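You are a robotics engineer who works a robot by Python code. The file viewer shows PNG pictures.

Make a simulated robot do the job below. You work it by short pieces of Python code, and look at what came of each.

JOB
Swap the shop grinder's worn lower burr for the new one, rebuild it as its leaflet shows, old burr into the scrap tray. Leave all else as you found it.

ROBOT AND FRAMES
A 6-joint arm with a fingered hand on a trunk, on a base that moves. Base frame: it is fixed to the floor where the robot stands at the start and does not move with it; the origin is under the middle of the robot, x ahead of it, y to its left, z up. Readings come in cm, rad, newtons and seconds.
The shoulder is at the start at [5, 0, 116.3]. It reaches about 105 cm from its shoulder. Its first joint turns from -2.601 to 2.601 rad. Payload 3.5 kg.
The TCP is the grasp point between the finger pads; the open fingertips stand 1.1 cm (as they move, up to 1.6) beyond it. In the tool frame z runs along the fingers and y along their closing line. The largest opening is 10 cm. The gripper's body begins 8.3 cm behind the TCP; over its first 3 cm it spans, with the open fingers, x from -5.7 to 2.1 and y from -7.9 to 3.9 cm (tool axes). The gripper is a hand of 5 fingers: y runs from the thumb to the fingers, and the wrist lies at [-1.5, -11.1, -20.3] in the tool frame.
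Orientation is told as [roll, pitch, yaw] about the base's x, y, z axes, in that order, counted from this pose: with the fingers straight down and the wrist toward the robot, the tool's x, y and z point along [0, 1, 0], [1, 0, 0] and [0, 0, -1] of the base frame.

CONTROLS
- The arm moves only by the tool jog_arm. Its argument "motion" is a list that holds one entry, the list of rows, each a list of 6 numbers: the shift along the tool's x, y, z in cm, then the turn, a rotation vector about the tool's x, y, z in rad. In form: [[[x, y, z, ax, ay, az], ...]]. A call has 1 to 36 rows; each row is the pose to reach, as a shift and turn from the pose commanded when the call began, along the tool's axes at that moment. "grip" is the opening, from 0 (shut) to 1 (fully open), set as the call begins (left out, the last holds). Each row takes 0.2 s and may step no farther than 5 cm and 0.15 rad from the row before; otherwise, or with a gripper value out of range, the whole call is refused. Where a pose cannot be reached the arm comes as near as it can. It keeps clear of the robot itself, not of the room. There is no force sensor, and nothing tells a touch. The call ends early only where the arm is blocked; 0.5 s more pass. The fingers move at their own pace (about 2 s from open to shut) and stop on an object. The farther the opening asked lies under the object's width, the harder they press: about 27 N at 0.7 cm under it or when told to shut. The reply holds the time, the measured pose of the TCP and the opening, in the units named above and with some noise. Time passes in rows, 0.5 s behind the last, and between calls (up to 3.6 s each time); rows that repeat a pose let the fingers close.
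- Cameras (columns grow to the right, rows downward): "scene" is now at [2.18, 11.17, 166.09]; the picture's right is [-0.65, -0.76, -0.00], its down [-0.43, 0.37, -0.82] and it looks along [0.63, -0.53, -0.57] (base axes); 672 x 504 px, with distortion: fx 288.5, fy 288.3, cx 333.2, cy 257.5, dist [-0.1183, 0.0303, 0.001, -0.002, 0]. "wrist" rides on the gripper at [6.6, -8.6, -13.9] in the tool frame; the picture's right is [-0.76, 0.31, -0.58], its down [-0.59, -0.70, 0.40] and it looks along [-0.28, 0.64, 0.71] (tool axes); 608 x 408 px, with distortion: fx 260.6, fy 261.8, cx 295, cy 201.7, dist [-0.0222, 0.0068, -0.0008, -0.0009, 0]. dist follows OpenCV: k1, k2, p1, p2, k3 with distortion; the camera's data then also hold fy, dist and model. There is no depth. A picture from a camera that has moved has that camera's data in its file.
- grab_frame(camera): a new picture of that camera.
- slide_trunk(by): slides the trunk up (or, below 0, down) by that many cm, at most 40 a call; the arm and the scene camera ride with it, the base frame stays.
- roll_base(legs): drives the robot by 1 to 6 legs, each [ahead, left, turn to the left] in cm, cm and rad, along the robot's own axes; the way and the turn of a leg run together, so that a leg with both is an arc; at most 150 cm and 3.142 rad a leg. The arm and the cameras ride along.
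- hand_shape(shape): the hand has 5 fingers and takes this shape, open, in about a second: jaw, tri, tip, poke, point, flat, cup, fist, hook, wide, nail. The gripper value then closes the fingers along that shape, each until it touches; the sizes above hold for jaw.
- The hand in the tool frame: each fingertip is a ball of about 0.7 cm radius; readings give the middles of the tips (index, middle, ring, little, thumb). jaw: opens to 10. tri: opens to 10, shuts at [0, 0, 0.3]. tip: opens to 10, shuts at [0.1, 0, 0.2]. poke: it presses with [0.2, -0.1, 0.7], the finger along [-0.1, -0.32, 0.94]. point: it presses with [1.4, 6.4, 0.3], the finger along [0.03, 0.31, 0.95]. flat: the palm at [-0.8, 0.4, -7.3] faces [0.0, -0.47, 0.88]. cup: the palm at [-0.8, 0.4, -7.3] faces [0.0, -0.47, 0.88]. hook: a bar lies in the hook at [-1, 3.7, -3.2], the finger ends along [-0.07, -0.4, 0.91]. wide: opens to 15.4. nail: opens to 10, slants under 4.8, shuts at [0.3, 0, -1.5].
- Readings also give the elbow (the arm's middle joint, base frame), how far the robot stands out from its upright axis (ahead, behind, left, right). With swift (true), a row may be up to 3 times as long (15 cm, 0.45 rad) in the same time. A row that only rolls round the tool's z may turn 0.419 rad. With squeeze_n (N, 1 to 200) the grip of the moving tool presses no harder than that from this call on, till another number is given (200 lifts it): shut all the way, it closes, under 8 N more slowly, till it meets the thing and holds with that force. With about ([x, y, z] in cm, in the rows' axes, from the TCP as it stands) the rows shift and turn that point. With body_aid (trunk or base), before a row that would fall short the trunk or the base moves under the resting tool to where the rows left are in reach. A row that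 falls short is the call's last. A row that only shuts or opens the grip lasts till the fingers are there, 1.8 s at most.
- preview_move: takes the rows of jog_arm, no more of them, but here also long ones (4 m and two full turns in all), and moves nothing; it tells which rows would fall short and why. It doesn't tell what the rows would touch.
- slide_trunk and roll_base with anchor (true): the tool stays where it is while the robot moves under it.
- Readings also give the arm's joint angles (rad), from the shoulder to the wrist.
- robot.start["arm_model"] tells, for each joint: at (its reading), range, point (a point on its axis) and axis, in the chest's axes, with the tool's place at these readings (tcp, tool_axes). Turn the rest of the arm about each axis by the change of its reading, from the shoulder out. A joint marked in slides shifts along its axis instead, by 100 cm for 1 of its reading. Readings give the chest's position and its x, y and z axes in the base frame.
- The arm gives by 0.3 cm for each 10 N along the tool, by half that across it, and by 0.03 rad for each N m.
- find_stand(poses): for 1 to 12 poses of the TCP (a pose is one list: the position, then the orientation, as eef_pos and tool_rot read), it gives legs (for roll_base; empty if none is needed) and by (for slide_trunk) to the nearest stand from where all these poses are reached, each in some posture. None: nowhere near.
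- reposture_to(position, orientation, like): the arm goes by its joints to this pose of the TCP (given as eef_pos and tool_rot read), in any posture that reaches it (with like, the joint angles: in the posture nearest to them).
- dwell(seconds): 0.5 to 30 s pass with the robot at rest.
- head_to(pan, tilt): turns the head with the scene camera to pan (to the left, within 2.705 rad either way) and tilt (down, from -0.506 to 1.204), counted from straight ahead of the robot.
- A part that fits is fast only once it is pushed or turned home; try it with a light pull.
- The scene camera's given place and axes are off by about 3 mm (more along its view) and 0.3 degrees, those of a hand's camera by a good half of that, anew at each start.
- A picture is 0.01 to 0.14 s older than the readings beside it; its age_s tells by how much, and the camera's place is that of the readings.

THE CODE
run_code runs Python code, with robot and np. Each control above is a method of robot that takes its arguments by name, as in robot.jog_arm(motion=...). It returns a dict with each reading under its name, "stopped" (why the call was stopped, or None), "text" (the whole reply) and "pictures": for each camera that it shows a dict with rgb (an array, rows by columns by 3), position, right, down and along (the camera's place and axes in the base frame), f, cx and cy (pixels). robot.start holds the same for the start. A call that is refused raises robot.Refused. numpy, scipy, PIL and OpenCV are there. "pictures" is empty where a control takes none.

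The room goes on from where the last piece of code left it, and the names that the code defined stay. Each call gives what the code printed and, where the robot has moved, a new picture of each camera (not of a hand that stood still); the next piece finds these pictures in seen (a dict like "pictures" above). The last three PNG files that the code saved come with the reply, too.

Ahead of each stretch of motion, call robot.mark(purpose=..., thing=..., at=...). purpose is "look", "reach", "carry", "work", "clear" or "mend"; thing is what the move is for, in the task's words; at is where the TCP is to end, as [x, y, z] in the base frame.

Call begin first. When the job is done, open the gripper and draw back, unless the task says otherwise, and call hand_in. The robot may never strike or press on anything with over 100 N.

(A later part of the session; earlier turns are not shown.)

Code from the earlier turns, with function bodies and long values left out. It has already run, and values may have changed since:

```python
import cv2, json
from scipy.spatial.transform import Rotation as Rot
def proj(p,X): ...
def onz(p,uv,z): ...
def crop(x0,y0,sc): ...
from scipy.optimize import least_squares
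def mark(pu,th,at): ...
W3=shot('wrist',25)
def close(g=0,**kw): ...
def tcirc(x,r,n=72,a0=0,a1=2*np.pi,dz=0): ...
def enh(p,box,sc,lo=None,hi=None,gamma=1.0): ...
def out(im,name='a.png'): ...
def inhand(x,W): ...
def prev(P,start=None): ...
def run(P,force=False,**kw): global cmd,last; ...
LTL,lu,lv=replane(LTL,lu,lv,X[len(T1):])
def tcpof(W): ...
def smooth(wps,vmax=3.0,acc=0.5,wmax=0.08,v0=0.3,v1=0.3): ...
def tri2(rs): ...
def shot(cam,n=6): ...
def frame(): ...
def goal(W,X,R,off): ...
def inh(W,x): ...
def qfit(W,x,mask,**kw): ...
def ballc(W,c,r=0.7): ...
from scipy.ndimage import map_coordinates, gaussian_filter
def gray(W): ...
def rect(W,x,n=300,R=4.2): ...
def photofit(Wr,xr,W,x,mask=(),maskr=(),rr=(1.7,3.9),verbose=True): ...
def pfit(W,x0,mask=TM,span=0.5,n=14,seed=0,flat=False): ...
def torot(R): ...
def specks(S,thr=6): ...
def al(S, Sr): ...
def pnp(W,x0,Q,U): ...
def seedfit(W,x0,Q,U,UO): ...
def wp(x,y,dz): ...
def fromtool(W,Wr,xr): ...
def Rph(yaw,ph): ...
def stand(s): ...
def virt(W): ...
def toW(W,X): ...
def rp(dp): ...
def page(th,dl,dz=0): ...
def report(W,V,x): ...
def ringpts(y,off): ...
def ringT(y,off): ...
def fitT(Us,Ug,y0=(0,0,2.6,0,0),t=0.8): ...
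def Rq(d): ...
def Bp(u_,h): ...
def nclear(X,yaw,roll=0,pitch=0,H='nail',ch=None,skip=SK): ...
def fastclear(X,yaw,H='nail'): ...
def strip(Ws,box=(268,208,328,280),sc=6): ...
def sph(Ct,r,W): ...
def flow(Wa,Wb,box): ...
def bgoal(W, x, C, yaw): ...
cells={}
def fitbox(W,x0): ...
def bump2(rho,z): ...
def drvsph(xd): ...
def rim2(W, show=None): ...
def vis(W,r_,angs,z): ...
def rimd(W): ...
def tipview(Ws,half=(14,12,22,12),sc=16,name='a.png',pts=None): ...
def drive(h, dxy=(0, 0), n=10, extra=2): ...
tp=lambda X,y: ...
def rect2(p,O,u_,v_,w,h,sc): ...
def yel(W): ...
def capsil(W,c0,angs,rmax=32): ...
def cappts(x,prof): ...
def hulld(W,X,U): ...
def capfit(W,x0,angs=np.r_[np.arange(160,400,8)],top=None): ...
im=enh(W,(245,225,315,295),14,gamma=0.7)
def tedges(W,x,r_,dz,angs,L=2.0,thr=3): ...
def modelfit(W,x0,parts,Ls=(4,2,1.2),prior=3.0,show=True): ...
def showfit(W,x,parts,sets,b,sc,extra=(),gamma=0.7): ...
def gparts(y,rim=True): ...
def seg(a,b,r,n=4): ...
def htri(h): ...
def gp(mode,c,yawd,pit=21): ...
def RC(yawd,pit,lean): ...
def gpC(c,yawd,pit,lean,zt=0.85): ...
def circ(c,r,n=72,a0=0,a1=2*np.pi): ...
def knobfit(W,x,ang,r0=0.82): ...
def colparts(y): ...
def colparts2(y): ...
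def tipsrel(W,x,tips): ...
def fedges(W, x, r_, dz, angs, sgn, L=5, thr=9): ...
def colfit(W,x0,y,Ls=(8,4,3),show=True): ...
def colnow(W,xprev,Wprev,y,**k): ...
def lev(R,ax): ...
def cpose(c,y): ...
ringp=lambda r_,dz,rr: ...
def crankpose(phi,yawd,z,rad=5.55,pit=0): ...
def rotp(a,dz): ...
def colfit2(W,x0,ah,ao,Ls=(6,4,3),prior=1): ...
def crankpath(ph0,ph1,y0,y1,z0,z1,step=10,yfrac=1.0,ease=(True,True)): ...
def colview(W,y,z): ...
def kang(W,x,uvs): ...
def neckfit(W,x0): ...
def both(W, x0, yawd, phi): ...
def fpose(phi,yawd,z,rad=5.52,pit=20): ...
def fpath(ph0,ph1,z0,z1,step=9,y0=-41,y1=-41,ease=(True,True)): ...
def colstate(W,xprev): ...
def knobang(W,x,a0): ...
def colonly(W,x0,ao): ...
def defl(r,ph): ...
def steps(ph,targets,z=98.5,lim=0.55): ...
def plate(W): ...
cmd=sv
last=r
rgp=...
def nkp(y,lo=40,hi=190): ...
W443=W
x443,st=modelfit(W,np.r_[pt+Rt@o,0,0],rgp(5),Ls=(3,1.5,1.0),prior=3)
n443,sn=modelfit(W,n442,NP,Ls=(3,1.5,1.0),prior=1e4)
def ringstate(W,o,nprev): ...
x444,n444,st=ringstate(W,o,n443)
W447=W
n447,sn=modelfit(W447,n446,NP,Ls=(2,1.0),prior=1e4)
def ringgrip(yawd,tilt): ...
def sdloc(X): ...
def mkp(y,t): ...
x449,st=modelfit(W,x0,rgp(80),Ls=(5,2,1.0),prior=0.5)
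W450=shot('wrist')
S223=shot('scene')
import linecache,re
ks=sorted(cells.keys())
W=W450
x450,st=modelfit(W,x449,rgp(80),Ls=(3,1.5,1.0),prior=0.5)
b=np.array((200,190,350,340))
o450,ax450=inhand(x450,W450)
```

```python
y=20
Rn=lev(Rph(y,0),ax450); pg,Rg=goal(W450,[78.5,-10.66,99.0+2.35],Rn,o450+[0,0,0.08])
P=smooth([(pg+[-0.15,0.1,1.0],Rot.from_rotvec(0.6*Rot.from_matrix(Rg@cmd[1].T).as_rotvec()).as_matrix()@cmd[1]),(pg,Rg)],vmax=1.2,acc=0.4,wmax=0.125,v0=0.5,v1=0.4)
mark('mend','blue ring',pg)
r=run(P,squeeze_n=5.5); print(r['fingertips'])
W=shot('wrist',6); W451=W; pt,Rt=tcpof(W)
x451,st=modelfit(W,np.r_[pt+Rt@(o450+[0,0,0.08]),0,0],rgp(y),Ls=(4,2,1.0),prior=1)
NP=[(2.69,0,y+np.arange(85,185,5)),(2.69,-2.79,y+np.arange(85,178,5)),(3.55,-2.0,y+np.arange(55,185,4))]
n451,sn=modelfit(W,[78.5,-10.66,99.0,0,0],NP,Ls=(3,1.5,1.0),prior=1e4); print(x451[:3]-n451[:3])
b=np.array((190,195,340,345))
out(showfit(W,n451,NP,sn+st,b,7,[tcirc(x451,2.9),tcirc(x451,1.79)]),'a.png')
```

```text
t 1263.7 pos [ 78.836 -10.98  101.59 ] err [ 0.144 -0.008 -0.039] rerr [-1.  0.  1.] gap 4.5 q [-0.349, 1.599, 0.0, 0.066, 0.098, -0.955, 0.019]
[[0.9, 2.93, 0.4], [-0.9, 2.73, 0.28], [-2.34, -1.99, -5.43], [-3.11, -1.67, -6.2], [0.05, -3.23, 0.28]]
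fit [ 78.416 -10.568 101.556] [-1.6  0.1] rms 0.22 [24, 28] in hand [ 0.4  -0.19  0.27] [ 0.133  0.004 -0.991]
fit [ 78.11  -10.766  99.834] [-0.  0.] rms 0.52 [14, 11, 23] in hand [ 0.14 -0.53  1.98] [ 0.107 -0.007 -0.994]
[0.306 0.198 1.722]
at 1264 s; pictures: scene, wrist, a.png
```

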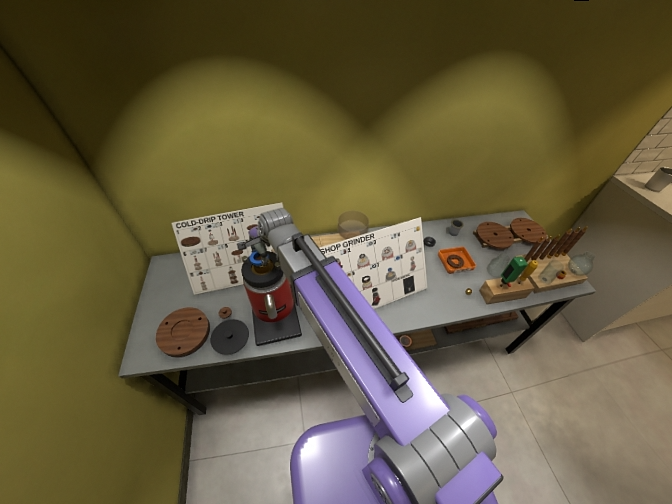

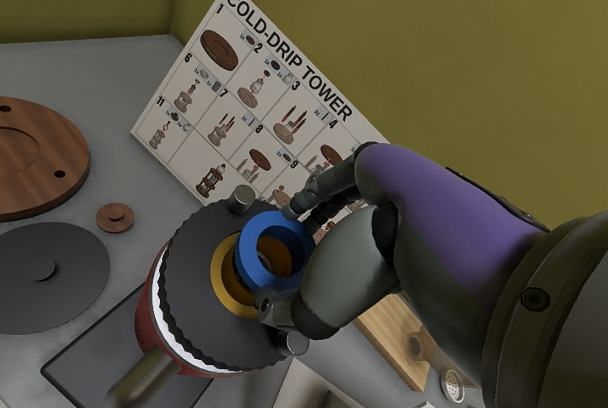

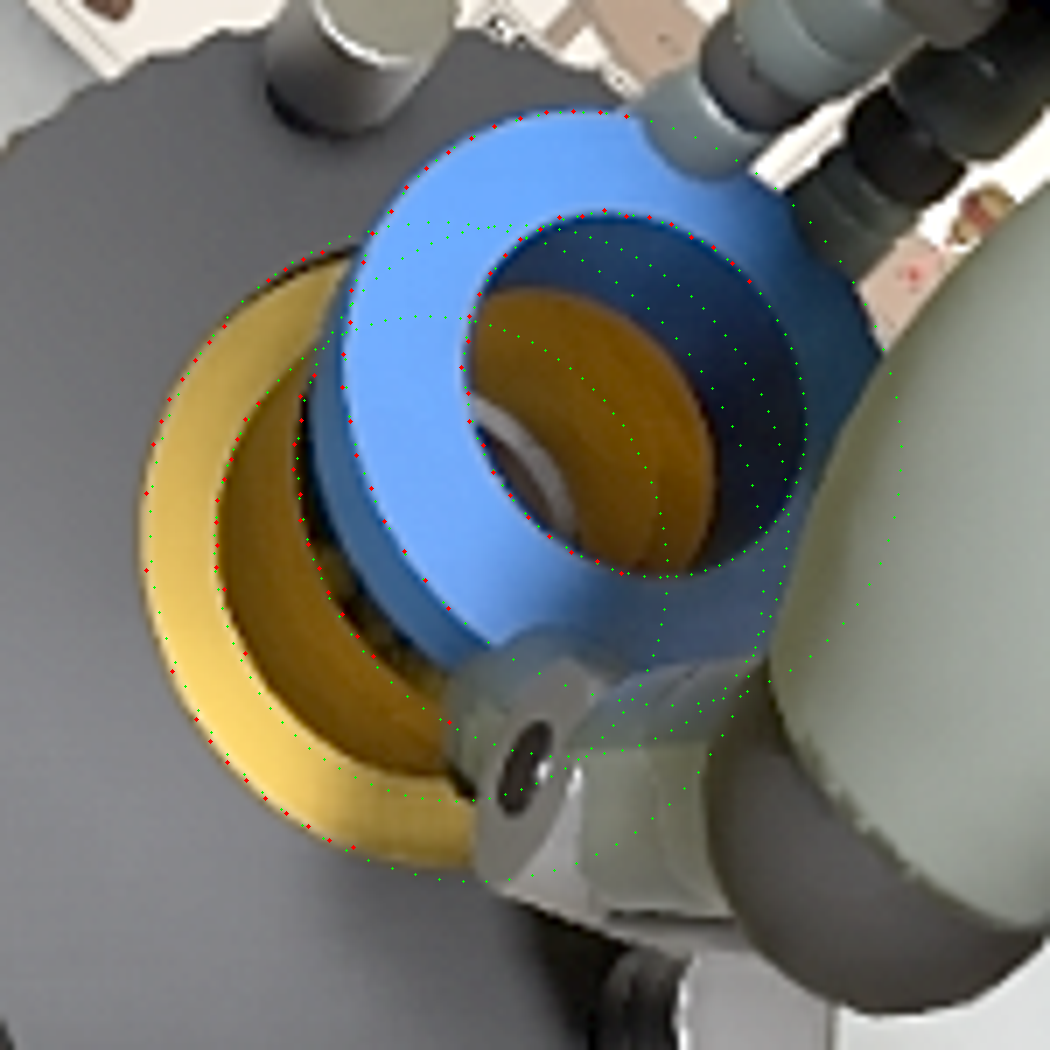

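```python
c=crop(190,195,7)
def fitxy(W,sets,x0):
    def f(v):
        x=np.r_[v,x0[2],0,0]; res=[]
        for W_,E,r_,dz in sets:
            X=np.array([onz(W_,e,x[2]+dz) for e in E]); res.append(np.linalg.norm(X[:,:2]-v,axis=1)-r_)
        return np.concatenate(res)
    o=least_squares(f,x0[:2],loss='soft_l1',f_scale=0.03); return np.r_[o.x,x0[2],0,0],np.sqrt(np.mean(f(o.x)**2))
hole=[c(*q) for q in[(355,245),(300,262),(250,298),(200,352),(165,410),(143,480),(138,540),(150,620),(185,700),(240,775),(300,822),(370,857),(440,868)]]
base=[c(*q) for q in[(300,358),(260,395),(228,455),(216,520),(228,600),(262,675),(320,738),(380,770),(440,778)]]
for z in (98.9,99.05,99.2):
    for nm,s in (('hole',[(W451,hole,3.55,-2.0)]),('base',[(W451,base,2.69,-2.79)]),('both',[(W451,hole,3.55,-2.0),(W451,base,2.69,-2.79)])):
        print(z,nm,*fitxy(W451,s,np.array([78.5,-10.66,z])))
print(tcpof(W451)[0]-cmd[0], tcpof(W443)[0]-W443['cmd'][0],n443,x443,n444,x444)
b2=np.array((190,195,340,345))
out(np.hstack([enh(W443,b2,4.5,gamma=0.6),enh(W451,b2,4.5,gamma=0.6)]),'a.png')
```

```text
98.9 hole [ 78.347 -10.693  98.9     0.      0.   ] 0.016344881887958358
98.9 base [ 78.55  -10.683  98.9     0.      0.   ] 0.018234803819235156
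98.9 both [ 78.387 -10.696  98.9     0.      0.   ] 0.08102149077382183
99.05 hole [ 78.303 -10.701  99.05    0.      0.   ] 0.020223530898323405
99.05 base [ 78.502 -10.682  99.05    0.      0.   ] 0.016538791440279154
99.05 both [ 78.344 -10.705  99.05    0.      0.   ] 0.0792907302542203
99.2 hole [ 78.259 -10.71   99.2     0.      0.   ] 0.027398968717553172
99.2 base [ 78.453 -10.681  99.2     0.      0.   ] 0.01699373805008287
99.2 both [ 78.305 -10.713  99.2     0.      0.   ] 0.07793334310472713
[0.051 0.066 0.156] [-0.008 -0.034  0.19 ] [ 78.459 -10.654  99.045   0.     -0.   ] [ 78.411 -10.652 101.096   0.001  -0.002] [ 78.259 -10.673  99.289  -0.     -0.   ] [ 78.509 -10.677 100.033  -0.003   0.008]
at 1264 s; pictures: a.png
```

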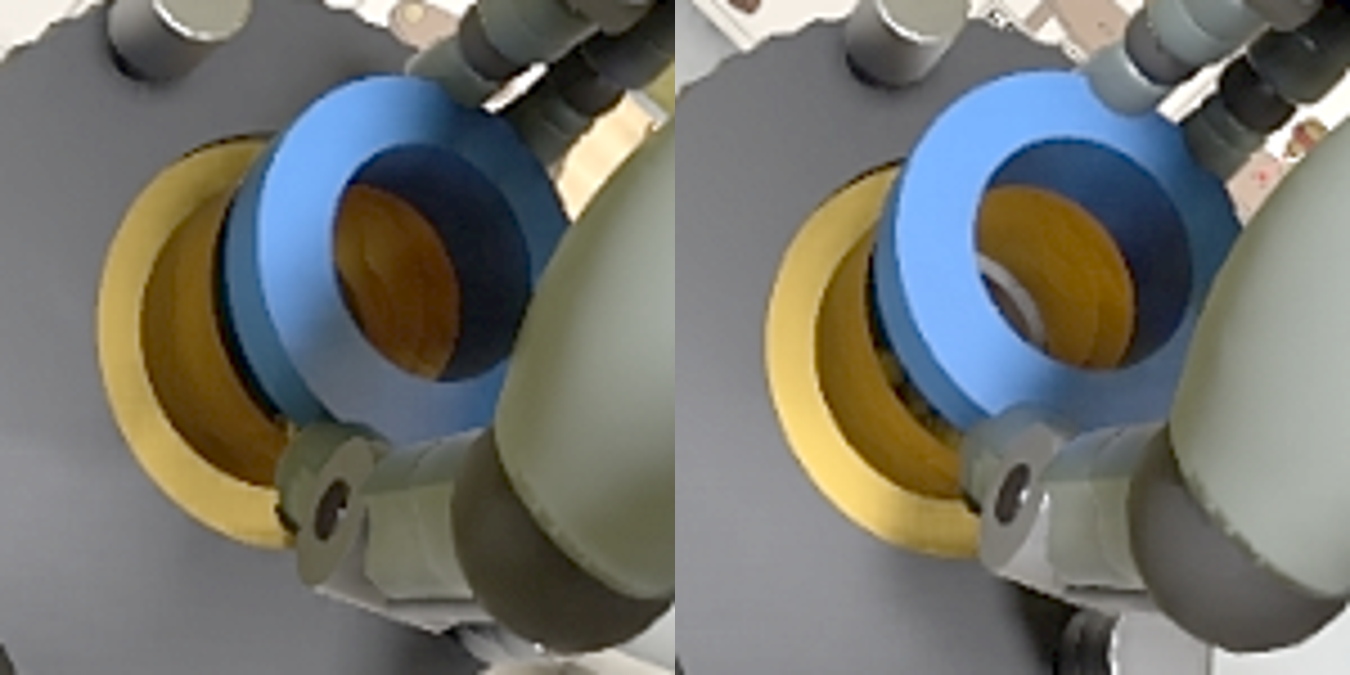

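```python
o451,ax451=inhand(x451,W451)
Rn=lev(tcpof(W451)[1],ax451)
N=np.array([78.485,-10.675,99.05])
pg,Rg=goal(W451,N+[0,0,1.1],Rn,o451); print(pg-cmd[0])
mark('work','blue ring',pg)
r=run([(pg+[0,0,z],Rg) for z in (1.25,1.05,0.85,0.62,0.4,0.18,0.0)]); print(r['fingertips'])
W=shot('wrist',8); W452=W; pt,Rt=tcpof(W)
x452,st=modelfit(W,np.r_[pt+Rt@o451,0,0],rgp(y),Ls=(3,1.5,1.0),prior=1)
NB=[(2.69,-2.79,y+np.arange(85,175,4))]
E=tedges(W,np.r_[N+(pt-cmd[0])-(tcpof(W451)[0]-W451['cmd'][0]),0,0],2.69,-2.79,y+np.arange(85,175,4),3)
n452,m=fitxy(W,[(W,E,2.69,-2.79)],np.r_[N[:2],N[2]+(pt-cmd[0])[2]-0.156]); print(n452,m,x452[:3]-n452[:3])
out(showfit(W,n452,NB,[(W,E)]+st,b,7,[tcirc(x452,2.9),tcirc(x452,1.79)]),'a.png')
```

```text
[ 0.068 -0.113 -1.415]
t 1265.4 pos [ 78.747 -11.173 100.28 ] err [-0.013 -0.088  0.066] rerr [-5. -2.  4.] gap 4.37 q [-0.337, 1.567, 0.0, 0.063, 0.131, -0.913, -0.002]
[[0.9, 2.93, 0.4], [-0.9, 2.73, 0.28], [-2.34, -1.99, -5.43], [-3.2, -1.71, -6.23], [0.08, -3.23, 0.29]]
fit [ 78.447 -10.72  100.095] [-0.7 -0.3] rms 0.24 [24, 28] in hand [ 0.45 -0.15  0.34] [ 0.142  0.003 -0.99 ]
[ 78.429 -10.74   99.054   0.      0.   ] 0.014034362544762088 [0.018 0.019 1.041]
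at 1265 s; pictures: scene, wrist, a.png
```

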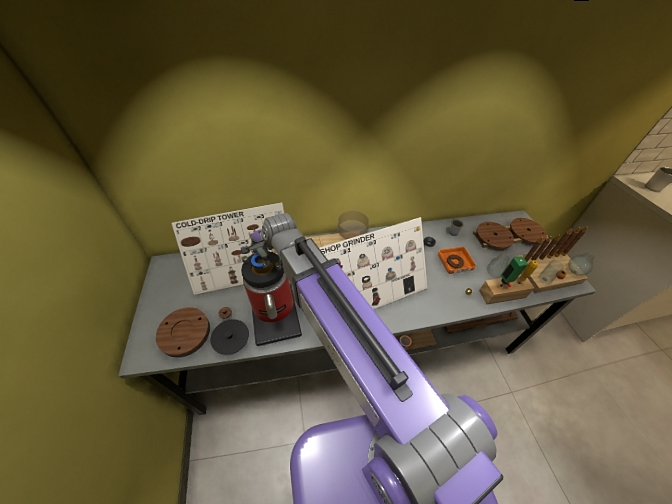

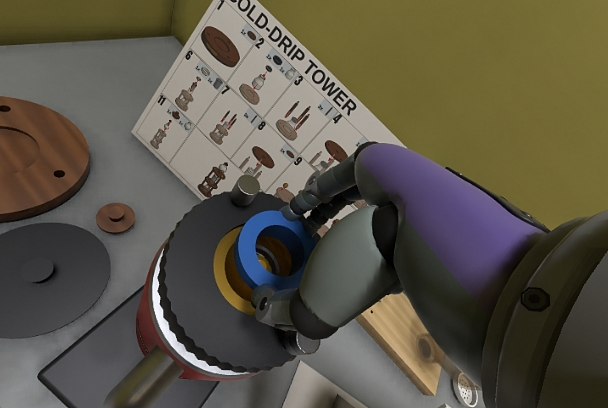

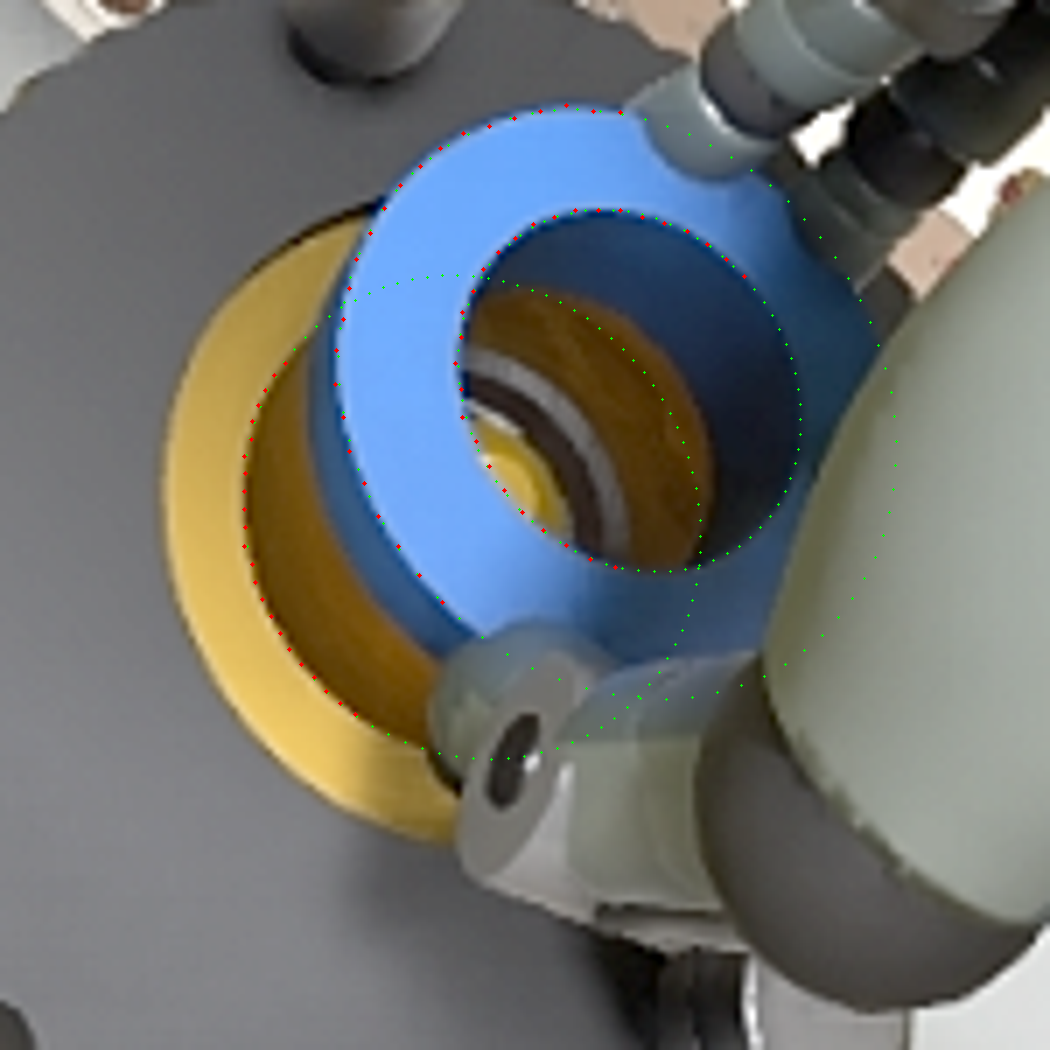

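```python
mark('clear','blue ring',cmd[0])
r=close(0.70); print(r['finger_gap'])
W=shot('wrist',8); W453=W; pt,Rt=tcpof(W)
x453,st=modelfit(W,x452,rgp(y),Ls=(3,1.5,1.0),prior=1)
E=tedges(W,n452,2.69,-2.79,y+np.arange(85,175,4),3)
n453,m=fitxy(W,[(W,E,2.69,-2.79)],np.r_[N[:2],N[2]+(pt-cmd[0])[2]-0.156]); print(n453,m,x453[:3]-n453[:3])
out(showfit(W,n453,NB,[(W,E)]+st,b,7,[tcirc(x453,2.9),tcirc(x453,1.79)]),'a.png')
```

```text
t 1267.0 pos [ 78.715 -11.172 100.29 ] err [-0.044 -0.087  0.076] rerr [-5. -2.  4.] gap 6.82 q [-0.337, 1.567, 0.0, 0.063, 0.131, -0.913, -0.002]
tips [[0.87, 4.32, 0.32], [-0.88, 4.16, 0.39], [-2.41, -1.77, -4.19], [-3.28, -1.59, -4.98], [-0.01, -4.35, 0.26]]
6.82
fit [ 78.425 -10.756  99.948] [ 0.1 -0.2] rms 0.18 [25, 28] in hand [ 0.4  -0.15  0.5 ] [ 0.129  0.001 -0.992]
[ 78.427 -10.765  99.073   0.      0.   ] 0.015256096902624602 [-0.002  0.009  0.875]
at 1267 s; pictures: scene, wrist, a.png
```

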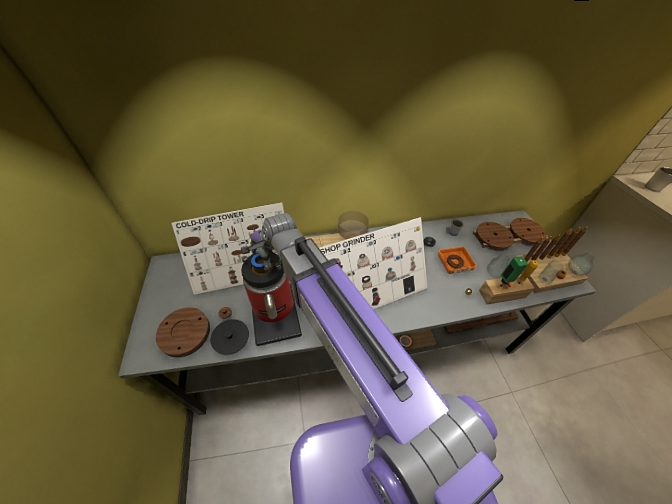

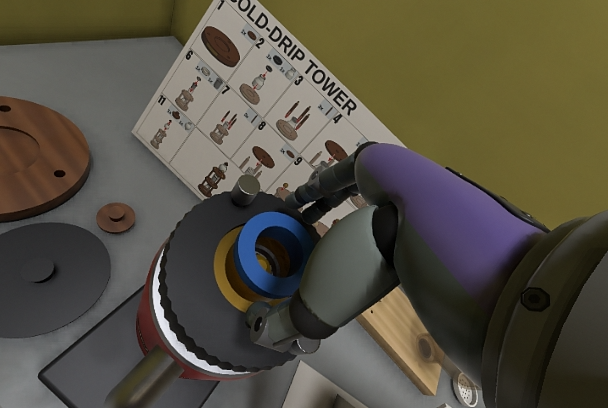

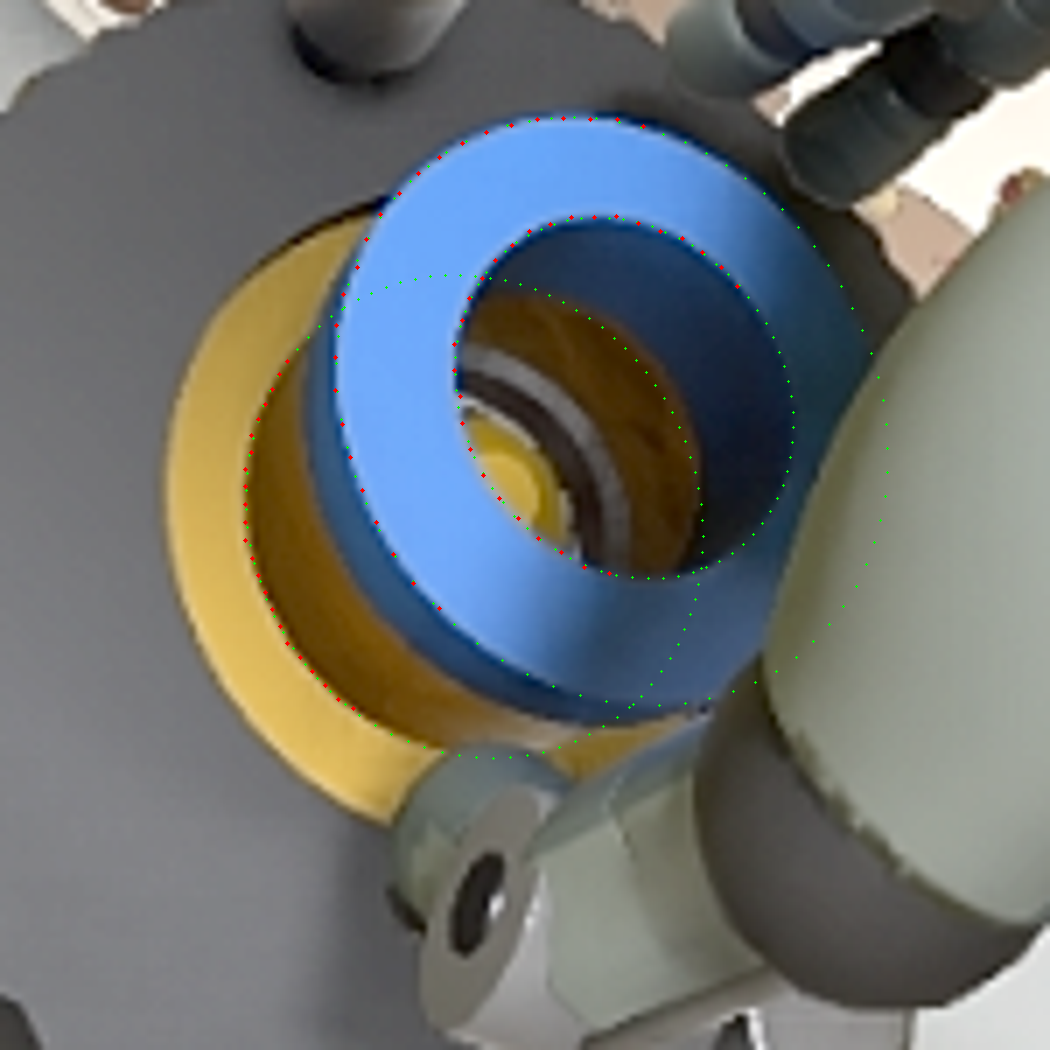

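```python
pc,Rc_=goal(W453,x453[:3],Rph(20,0),(0,-0.05,1.15)); print(pc,cmd[0])
mark('work','blue ring',pc)
r=run(smooth([(cmd[0]+[-0.05,0.05,0.7],cmd[1]),(pc+[0,0,0.85],Rc_)],vmax=0.9,acc=0.3,v0=0.3,v1=0.3))
r=run([(pc+[0,0,z],Rc_) for z in (0.9,0.9,0.85,0.7,0.5)],grip=0.30); print(r['fingertips'])
W=shot('wrist',8); W454=W; pt,Rt=tcpof(W)
x454,st=modelfit(W,x453,rgp(y),Ls=(3,1.5,1.0),prior=1)
out(showfit(W,x454,rgp(y),st,b,7),'a.png')
```

```text
[ 78.508 -10.689 100.919] [ 78.76  -11.085 100.214]
t 1268.3 pos [ 78.578 -10.744 101.94 ] err [ 0.069 -0.054  0.171] rerr [-2. -2.  2.] gap 6.85 q [-0.394, 1.606, 0.0, 0.065, -0.045, -0.956, 0.08]
t 1271.1 pos [ 78.447 -10.584 101.48 ] err [-0.061  0.105  0.061] rerr [-2. -2.  2.] gap 3.2 q [-0.396, 1.597, 0.0, 0.065, -0.047, -0.948, 0.082]
[[0.85, 2.29, 0.35], [-0.92, 2.18, 0.3], [-2.43, -1.66, -4.08], [-3.25, -1.58, -4.86], [0.1, -2.34, 0.24]]
fit [ 78.485 -10.619  99.816] [1.1 0.8] rms 0.24 [24, 18] in hand [-0.15 -0.06  1.68] [-0.019  0.008 -1.   ]
at 1271 s; pictures: scene, wrist, a.png
```

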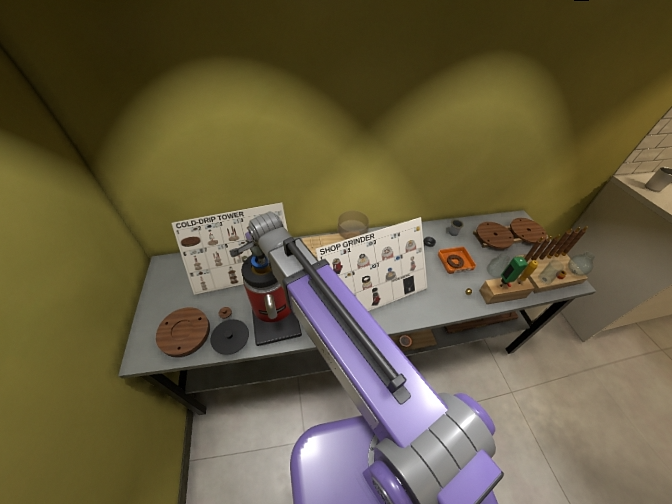

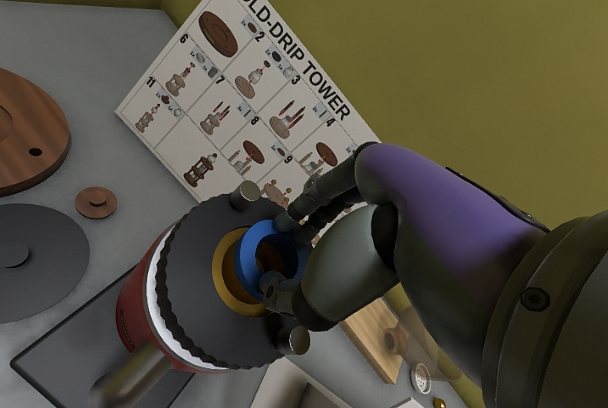

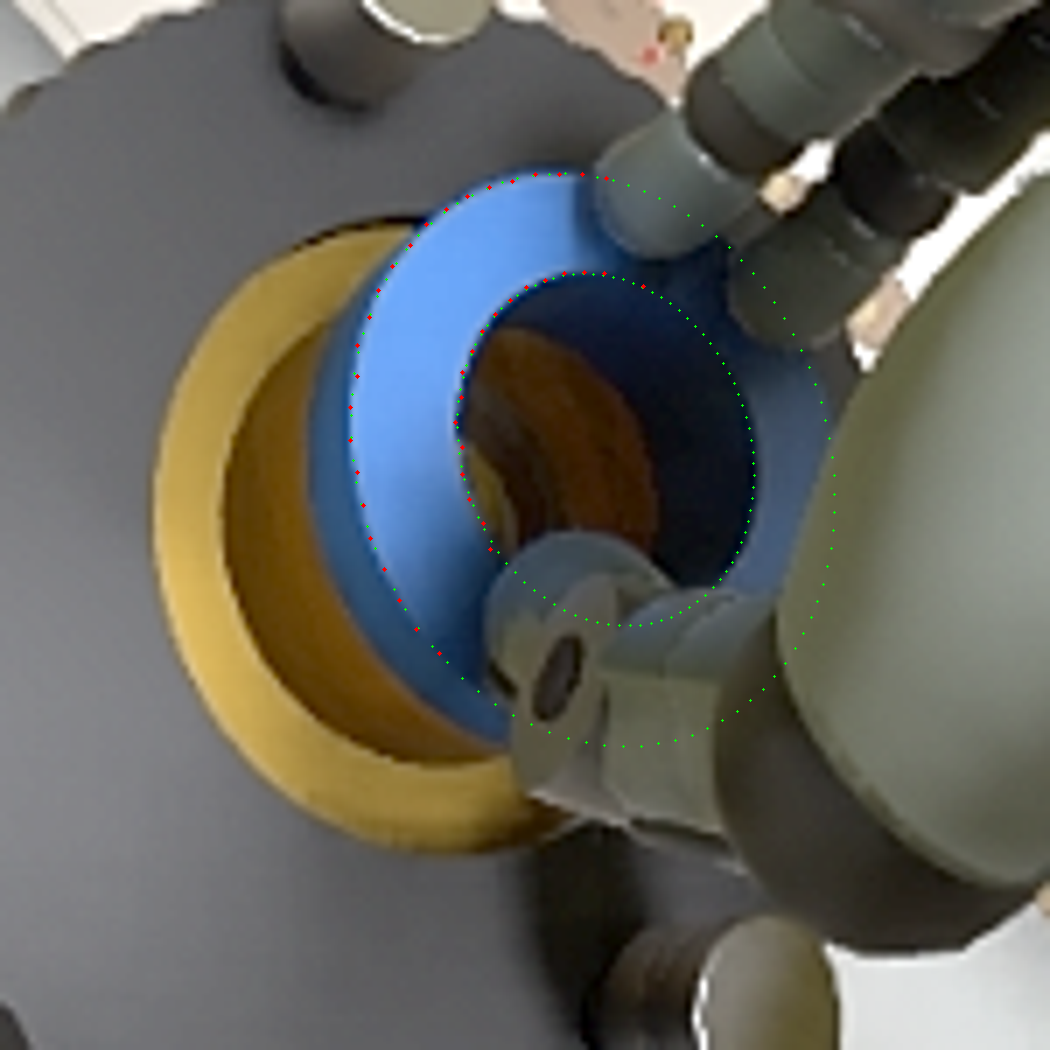

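```python
p0=cmd[0].copy(); RR=cmd[1].copy(); s=RR@np.array([-0.1,-0.02,0])
r=run([(p0+s-[0,0,z],RR) for z in (0.25,0.5,0.75,0.95,1.15,1.3,1.4)]); print(r['fingertips'])
W=shot('wrist',8); W455=W; pt,Rt=tcpof(W); print(pt-cmd[0])
x455,st=modelfit(W,x454,rgp(y),Ls=(3,1.5,1.0),prior=1)
out(showfit(W,x455,rgp(y),st,b,7),'a.png')
```

```text
t 1272.9 pos [ 78.575 -10.734 101.02 ] err [0.052 0.056 1.002] rerr [  4. -10.   3.] gap 3.13 q [-0.391, 1.587, 0.0, 0.065, -0.042, -0.93, 0.077]
[[0.82, 1.9, 0.32], [-0.96, 1.88, 0.17], [-2.4, -1.8, -4.45], [-3.21, -1.61, -5.33], [0.08, -1.77, 0.02]]
[0.079 0.034 1.238]
fit [ 78.647 -10.72   99.735] [ 0.7 -0.2] rms 0.28 [25, 21] in hand [0.01 0.04 1.52] [-0.004  0.003 -1.   ]
at 1273 s; pictures: scene, wrist, a.png
```

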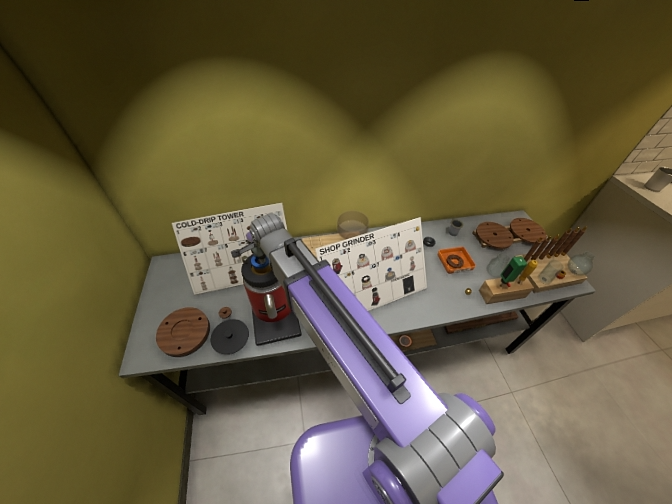

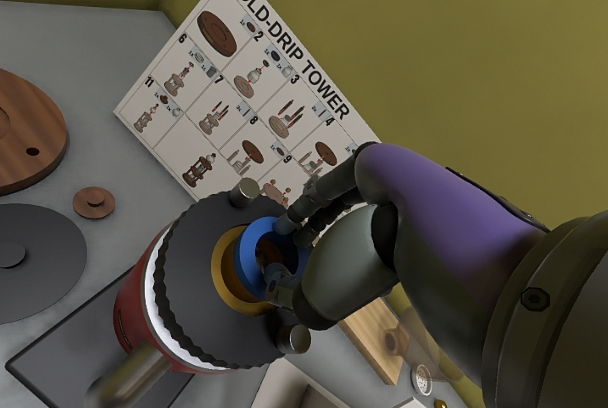

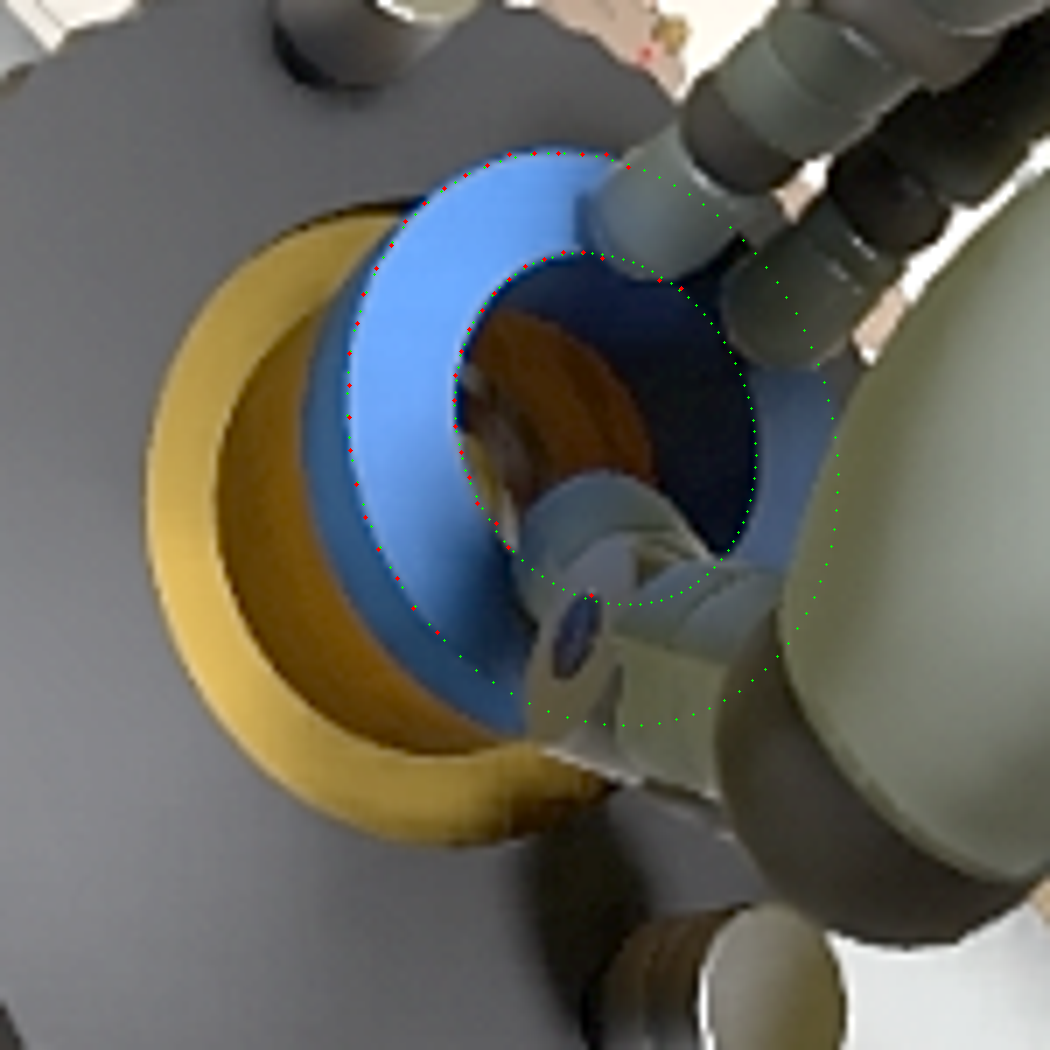

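```python
ps=p0+s
r=run([(ps-[0,0,z],RR) for z in (1.0,0.5,0.1,-0.1)])
r=run([(ps+[0,0,z],RR) for z in (0.15,0.15,0.1,0.0,-0.25,-0.6,-1.0,-1.3,-1.5)],grip=0.68); print(r['fingertips'])
W=shot('wrist',8); W456=W; pt,Rt=tcpof(W); print(pt-cmd[0])
x456,st=modelfit(W,x454,rgp(y),Ls=(3,1.5,1.0),prior=1)
E=tedges(W,np.r_[x456[:3]-[0,0,0.87],0,0],2.69,-2.79,y+np.arange(85,175,4),3)
n456,m=fitxy(W,[(W,E,2.69,-2.79)],np.r_[N[:2],N[2]+(pt-cmd[0])[2]-0.156]); print(n456,m,x456[:3]-n456[:3])
out(showfit(W,n456,NB,[(W,E)]+st,b,7,[tcirc(x456,2.9),tcirc(x456,1.79)]),'a.png')
```

```text
t 1274.3 pos [ 78.618 -10.669 101.59 ] err [0.095 0.121 0.072] rerr [-4. -3.  1.] gap 2.96 q [-0.393, 1.599, 0.0, 0.065, -0.045, -0.949, 0.079]
t 1277.0 pos [ 78.665 -10.791  99.89 ] err [ 0.141 -0.001 -0.028] rerr [-4. -3.  1.] gap 6.81 q [-0.393, 1.569, 0.0, 0.065, -0.045, -0.92, 0.08]
[[0.79, 4.07, 0.46], [-0.93, 4.06, 0.32], [-2.45, -1.66, -3.96], [-3.32, -1.65, -4.84], [0.05, -4.18, 0.3]]
[ 0.023 -0.014  0.104]
fit [ 78.341 -10.795  99.946] [0.1 0.2] rms 0.28 [25, 28] in hand [ 0.08 -0.19  0.08] [-0.001  0.003 -1.   ]
[ 78.378 -10.778  98.998   0.      0.   ] 0.019063456446591166 [-0.037 -0.018  0.948]
at 1277 s; pictures: scene, wrist, a.png
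```

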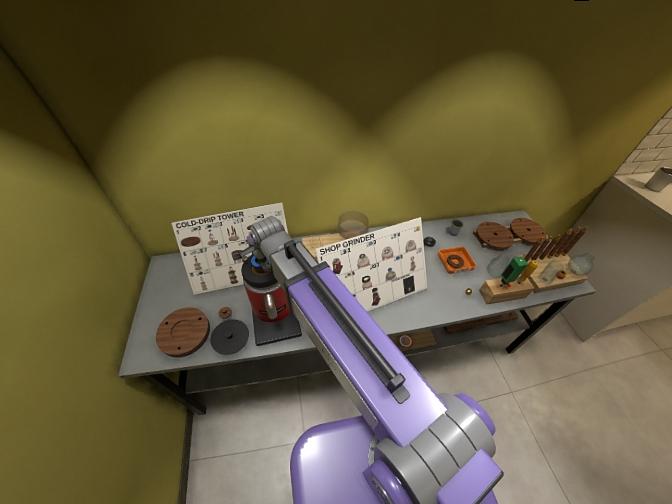

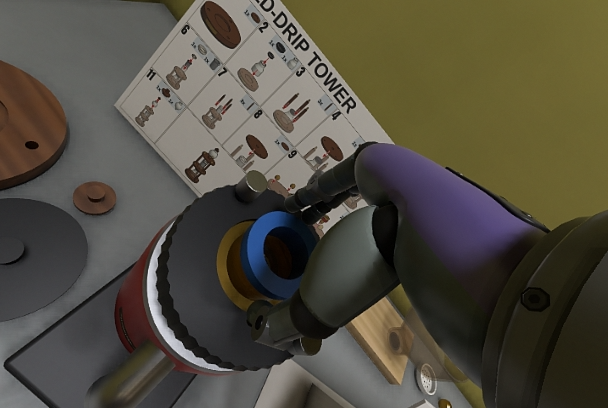

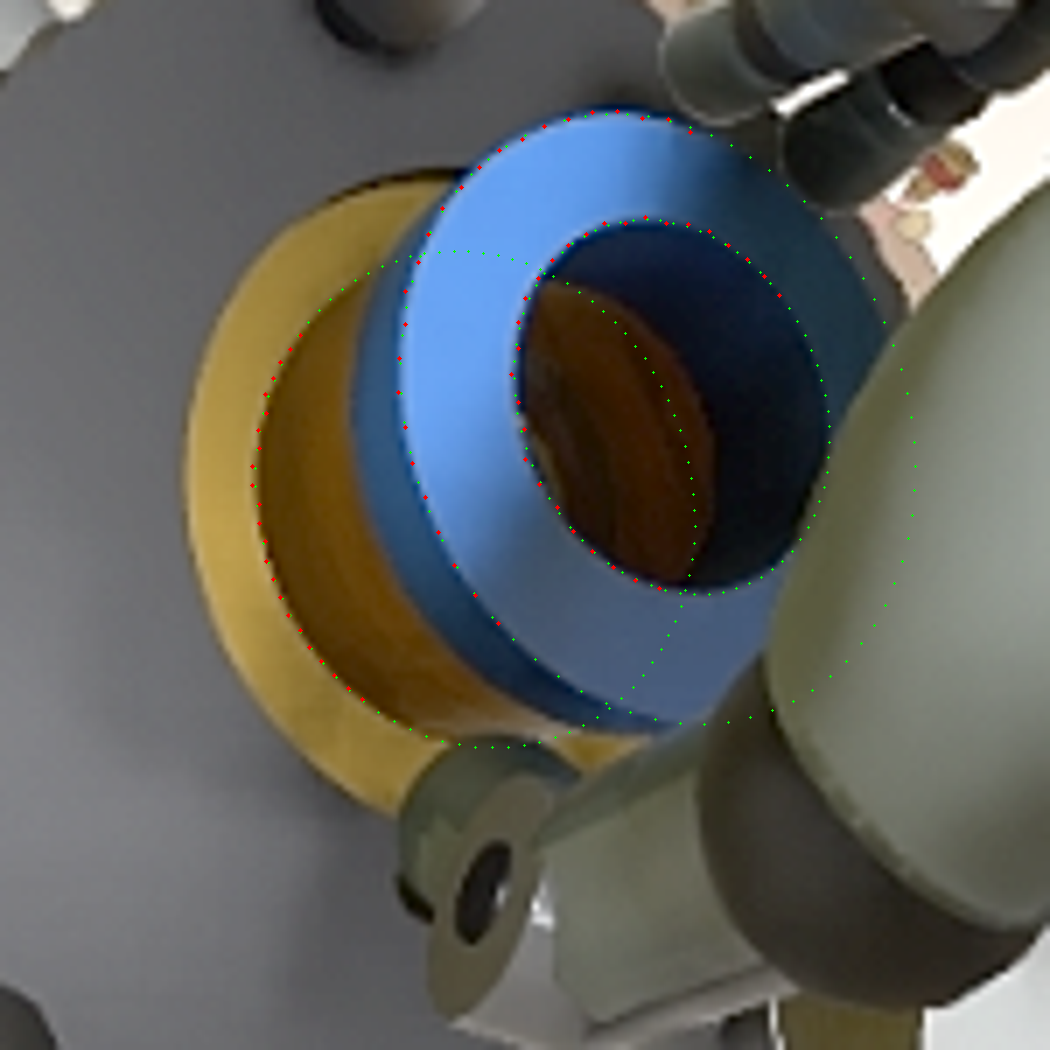

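```python
r=close(0,squeeze_n=2.5)
W=shot('wrist',8); W457=W
x457,st=modelfit(W,x456,rgp(y),Ls=(3,1.5,1.0),prior=1)
p1=cmd[0].copy()
r=run([(p1+[0,0,z],RR) for z in (0.12,0.26,0.4)]); print(r['fingertips'])
W=shot('wrist',8); W458=W; pt,Rt=tcpof(W); print(pt-cmd[0])
x458,st=modelfit(W,x457+[0,0,0.2,0,0],rgp(y),Ls=(4,1.5,1.0),prior=1)
out(np.hstack([enh(W457,b,4.5,gamma=0.7),showfit(W,x458,rgp(y),st,b,4.5)]),'a.png')
```

```text
t 1278.4 pos [ 78.664 -10.822  99.89 ] err [ 0.14  -0.032 -0.028] rerr [-4. -3.  1.] gap 5.3 q [-0.393, 1.569, 0.0, 0.065, -0.044, -0.92, 0.079]
tips [[0.84, 3.28, 0.44], [-0.89, 3.19, 0.36], [-2.2, -1.79, -4.35], [-3.28, -1.75, -5.08], [0.02, -3.52, 0.34]]
fit [ 78.379 -10.774  99.943] [-1.1  0.4] rms 0.23 [25, 26] in hand [ 0.11 -0.15  0.08] [ 0.017  0.013 -1.   ]
t 1279.3 pos [ 78.53  -10.653 100.14 ] err [ 0.007  0.137 -0.178] rerr [-4. -3.  1.] gap 5.2 q [-0.393, 1.574, 0.0, 0.065, -0.045, -0.925, 0.08]
[[0.84, 3.28, 0.44], [-0.89, 3.19, 0.36], [-2.3, -1.83, -4.62], [-3.2, -1.62, -5.42], [0.02, -3.52, 0.34]]
[ 0.167  0.07  -0.012]
fit [ 78.507 -10.664 100.229] [-1.6 -0.1] rms 0.21 [25, 28] in hand [ 0.12 -0.15  0.08] [ 0.029  0.01  -1.   ]
at 1279 s; pictures: scene, wrist, a.png
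```

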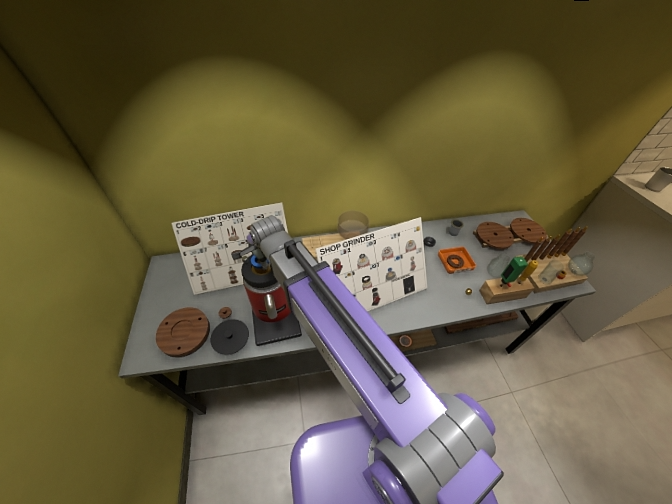

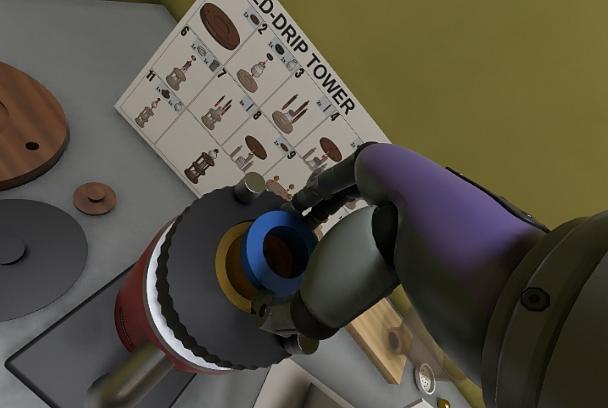

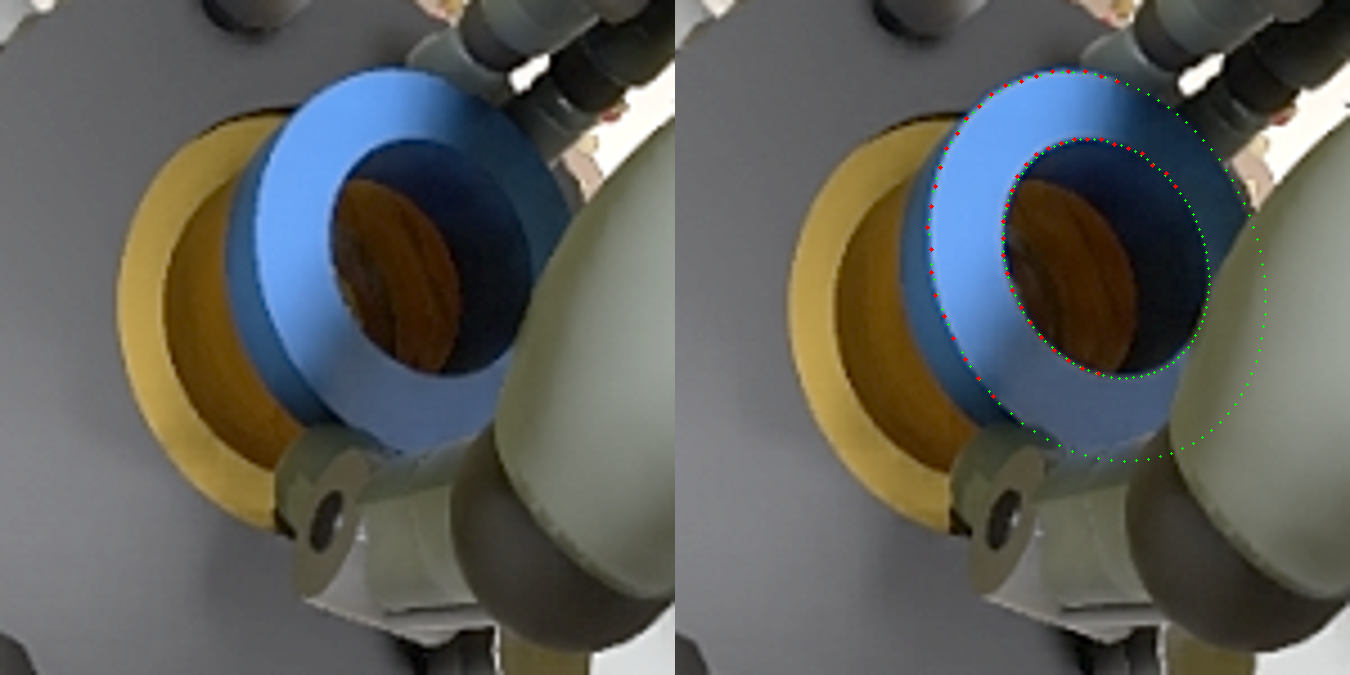

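```python
def relz(Wa,Wb,box,Z):
    # vertical camera travel between two pictures from a patch lying at height Z
    ga,gb=[gaussian_filter(W_['rgb'].astype(float).mean(2),0.7) for W_ in (Wa,Wb)]
    U=np.array([(u_,v_) for u_ in range(box[0],box[2]) for v_ in range(box[1],box[3])],float)
    X=np.array([onz(Wa,u_,Z) for u_ in U]); I=map_coordinates(ga,[U[:,1],U[:,0]],order=1)
    def f(v):
        q=proj(Wa,X-[0,0,v[0]]); return map_coordinates(gb,[q[:,1],q[:,0]],order=1)*v[1]-I
    return least_squares(f,[0.2,1.0]).x
for bx,Z in (((232,188,262,204),97.3),((212,225,236,290),96.8),((150,250,180,330),96.5),((70,180,120,220),72.6)):
    print(bx,relz(W457,W458,bx,Z),relz(W456,W457,bx,Z))
for k in sorted(cells):
    if 'leaflet' in cells[k].lower() and 'rect' in cells[k] and k<60: print('-----',k); print(cells[k][:900])
```

```text
(232, 188, 262, 204) [0.248 0.96 ] [-0.004  0.958]
(212, 225, 236, 290) [0.162 0.997] [0.046 0.93 ]
(150, 250, 180, 330) [0.01  0.999] [0.065 0.945]
(70, 180, 120, 220) [0.231 1.002] [-0.046  0.932]
----- 9

P=path([([77,-69,107],RB(0.58,-0.27,-0.08))]); check(P)
print(visible(vcam(*P[-1]),G) is not None)
mark('look','leaflet',P[-1][0]); run(P)
W3=shot('wrist',10)
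Image.fromarray(rect(W3,LTL,lu,lv,42,30.5,36)).save('a.png')
at 1279 s; pictures: none, as the robot has not moved
```

```python
for bx,Z in (((240,215,280,250),99.95),((238,250,275,285),99.95),((255,222,300,240),99.95)):
    print(bx,relz(W457,W458,bx,Z),relz(W456,W457,bx,Z))
im=rect(W3,LTL,lu,lv,42,30.5,36); print(im.shape)
out(im,'a.png')
```

```text
(240, 215, 280, 250) [0.058 1.001] [0.066 0.927]
(238, 250, 275, 285) [0.04  0.996] [-0.008  0.934]
(255, 222, 300, 240) [0.058 1.006] [0.058 0.945]
Traceback (most recent call last):
  File "code780", line 3, in <module>
    im=rect(W3,LTL,lu,lv,42,30.5,36); print(im.shape)
TypeError: rect() takes from 2 to 4 positional arguments but 7 were given
at 1279 s; pictures: none, as the robot has not moved
```

```python
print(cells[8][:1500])
def rectl(p,o,u,v,w,h,sc):
    A,B=np.meshgrid(np.arange(int(w*sc))/sc,np.arange(int(h*sc))/sc)
    X=np.array(o)+A[...,None]*u+B[...,None]*v; q=proj(p,X.reshape(-1,3)).reshape(A.shape+(2,)).astype(np.float32)
    return cv2.remap(p['rgb'].astype(np.uint8),q[...,0],q[...,1],cv2.INTER_CUBIC)
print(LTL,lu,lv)
out(rectl(W3,LTL,lu,lv,42,30.5,36),'a.png')
```

```text
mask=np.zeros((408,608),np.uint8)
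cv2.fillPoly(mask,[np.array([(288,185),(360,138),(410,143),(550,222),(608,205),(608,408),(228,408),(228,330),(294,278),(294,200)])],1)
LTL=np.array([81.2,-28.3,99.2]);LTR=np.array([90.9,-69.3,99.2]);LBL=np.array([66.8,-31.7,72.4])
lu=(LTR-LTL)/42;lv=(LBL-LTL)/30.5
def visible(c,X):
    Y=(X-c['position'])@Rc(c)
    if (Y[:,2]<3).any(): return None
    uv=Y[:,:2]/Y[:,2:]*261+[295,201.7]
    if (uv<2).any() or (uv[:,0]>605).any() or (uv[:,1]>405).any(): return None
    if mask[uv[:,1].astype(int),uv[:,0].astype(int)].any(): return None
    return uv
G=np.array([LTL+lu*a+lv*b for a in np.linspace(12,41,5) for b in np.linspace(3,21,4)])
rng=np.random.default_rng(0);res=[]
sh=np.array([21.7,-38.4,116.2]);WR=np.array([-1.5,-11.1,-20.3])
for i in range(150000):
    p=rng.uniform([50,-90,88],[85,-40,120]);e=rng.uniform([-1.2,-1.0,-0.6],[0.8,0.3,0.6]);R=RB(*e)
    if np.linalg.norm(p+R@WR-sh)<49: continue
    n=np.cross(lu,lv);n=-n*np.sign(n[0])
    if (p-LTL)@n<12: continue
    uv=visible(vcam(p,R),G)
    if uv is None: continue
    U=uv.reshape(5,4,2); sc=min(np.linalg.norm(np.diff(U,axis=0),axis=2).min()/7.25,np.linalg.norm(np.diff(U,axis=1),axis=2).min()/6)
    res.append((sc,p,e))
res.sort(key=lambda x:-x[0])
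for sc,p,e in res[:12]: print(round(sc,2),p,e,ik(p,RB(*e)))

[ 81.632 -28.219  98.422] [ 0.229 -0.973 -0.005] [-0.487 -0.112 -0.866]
at 1279 s; pictures: a.png
```

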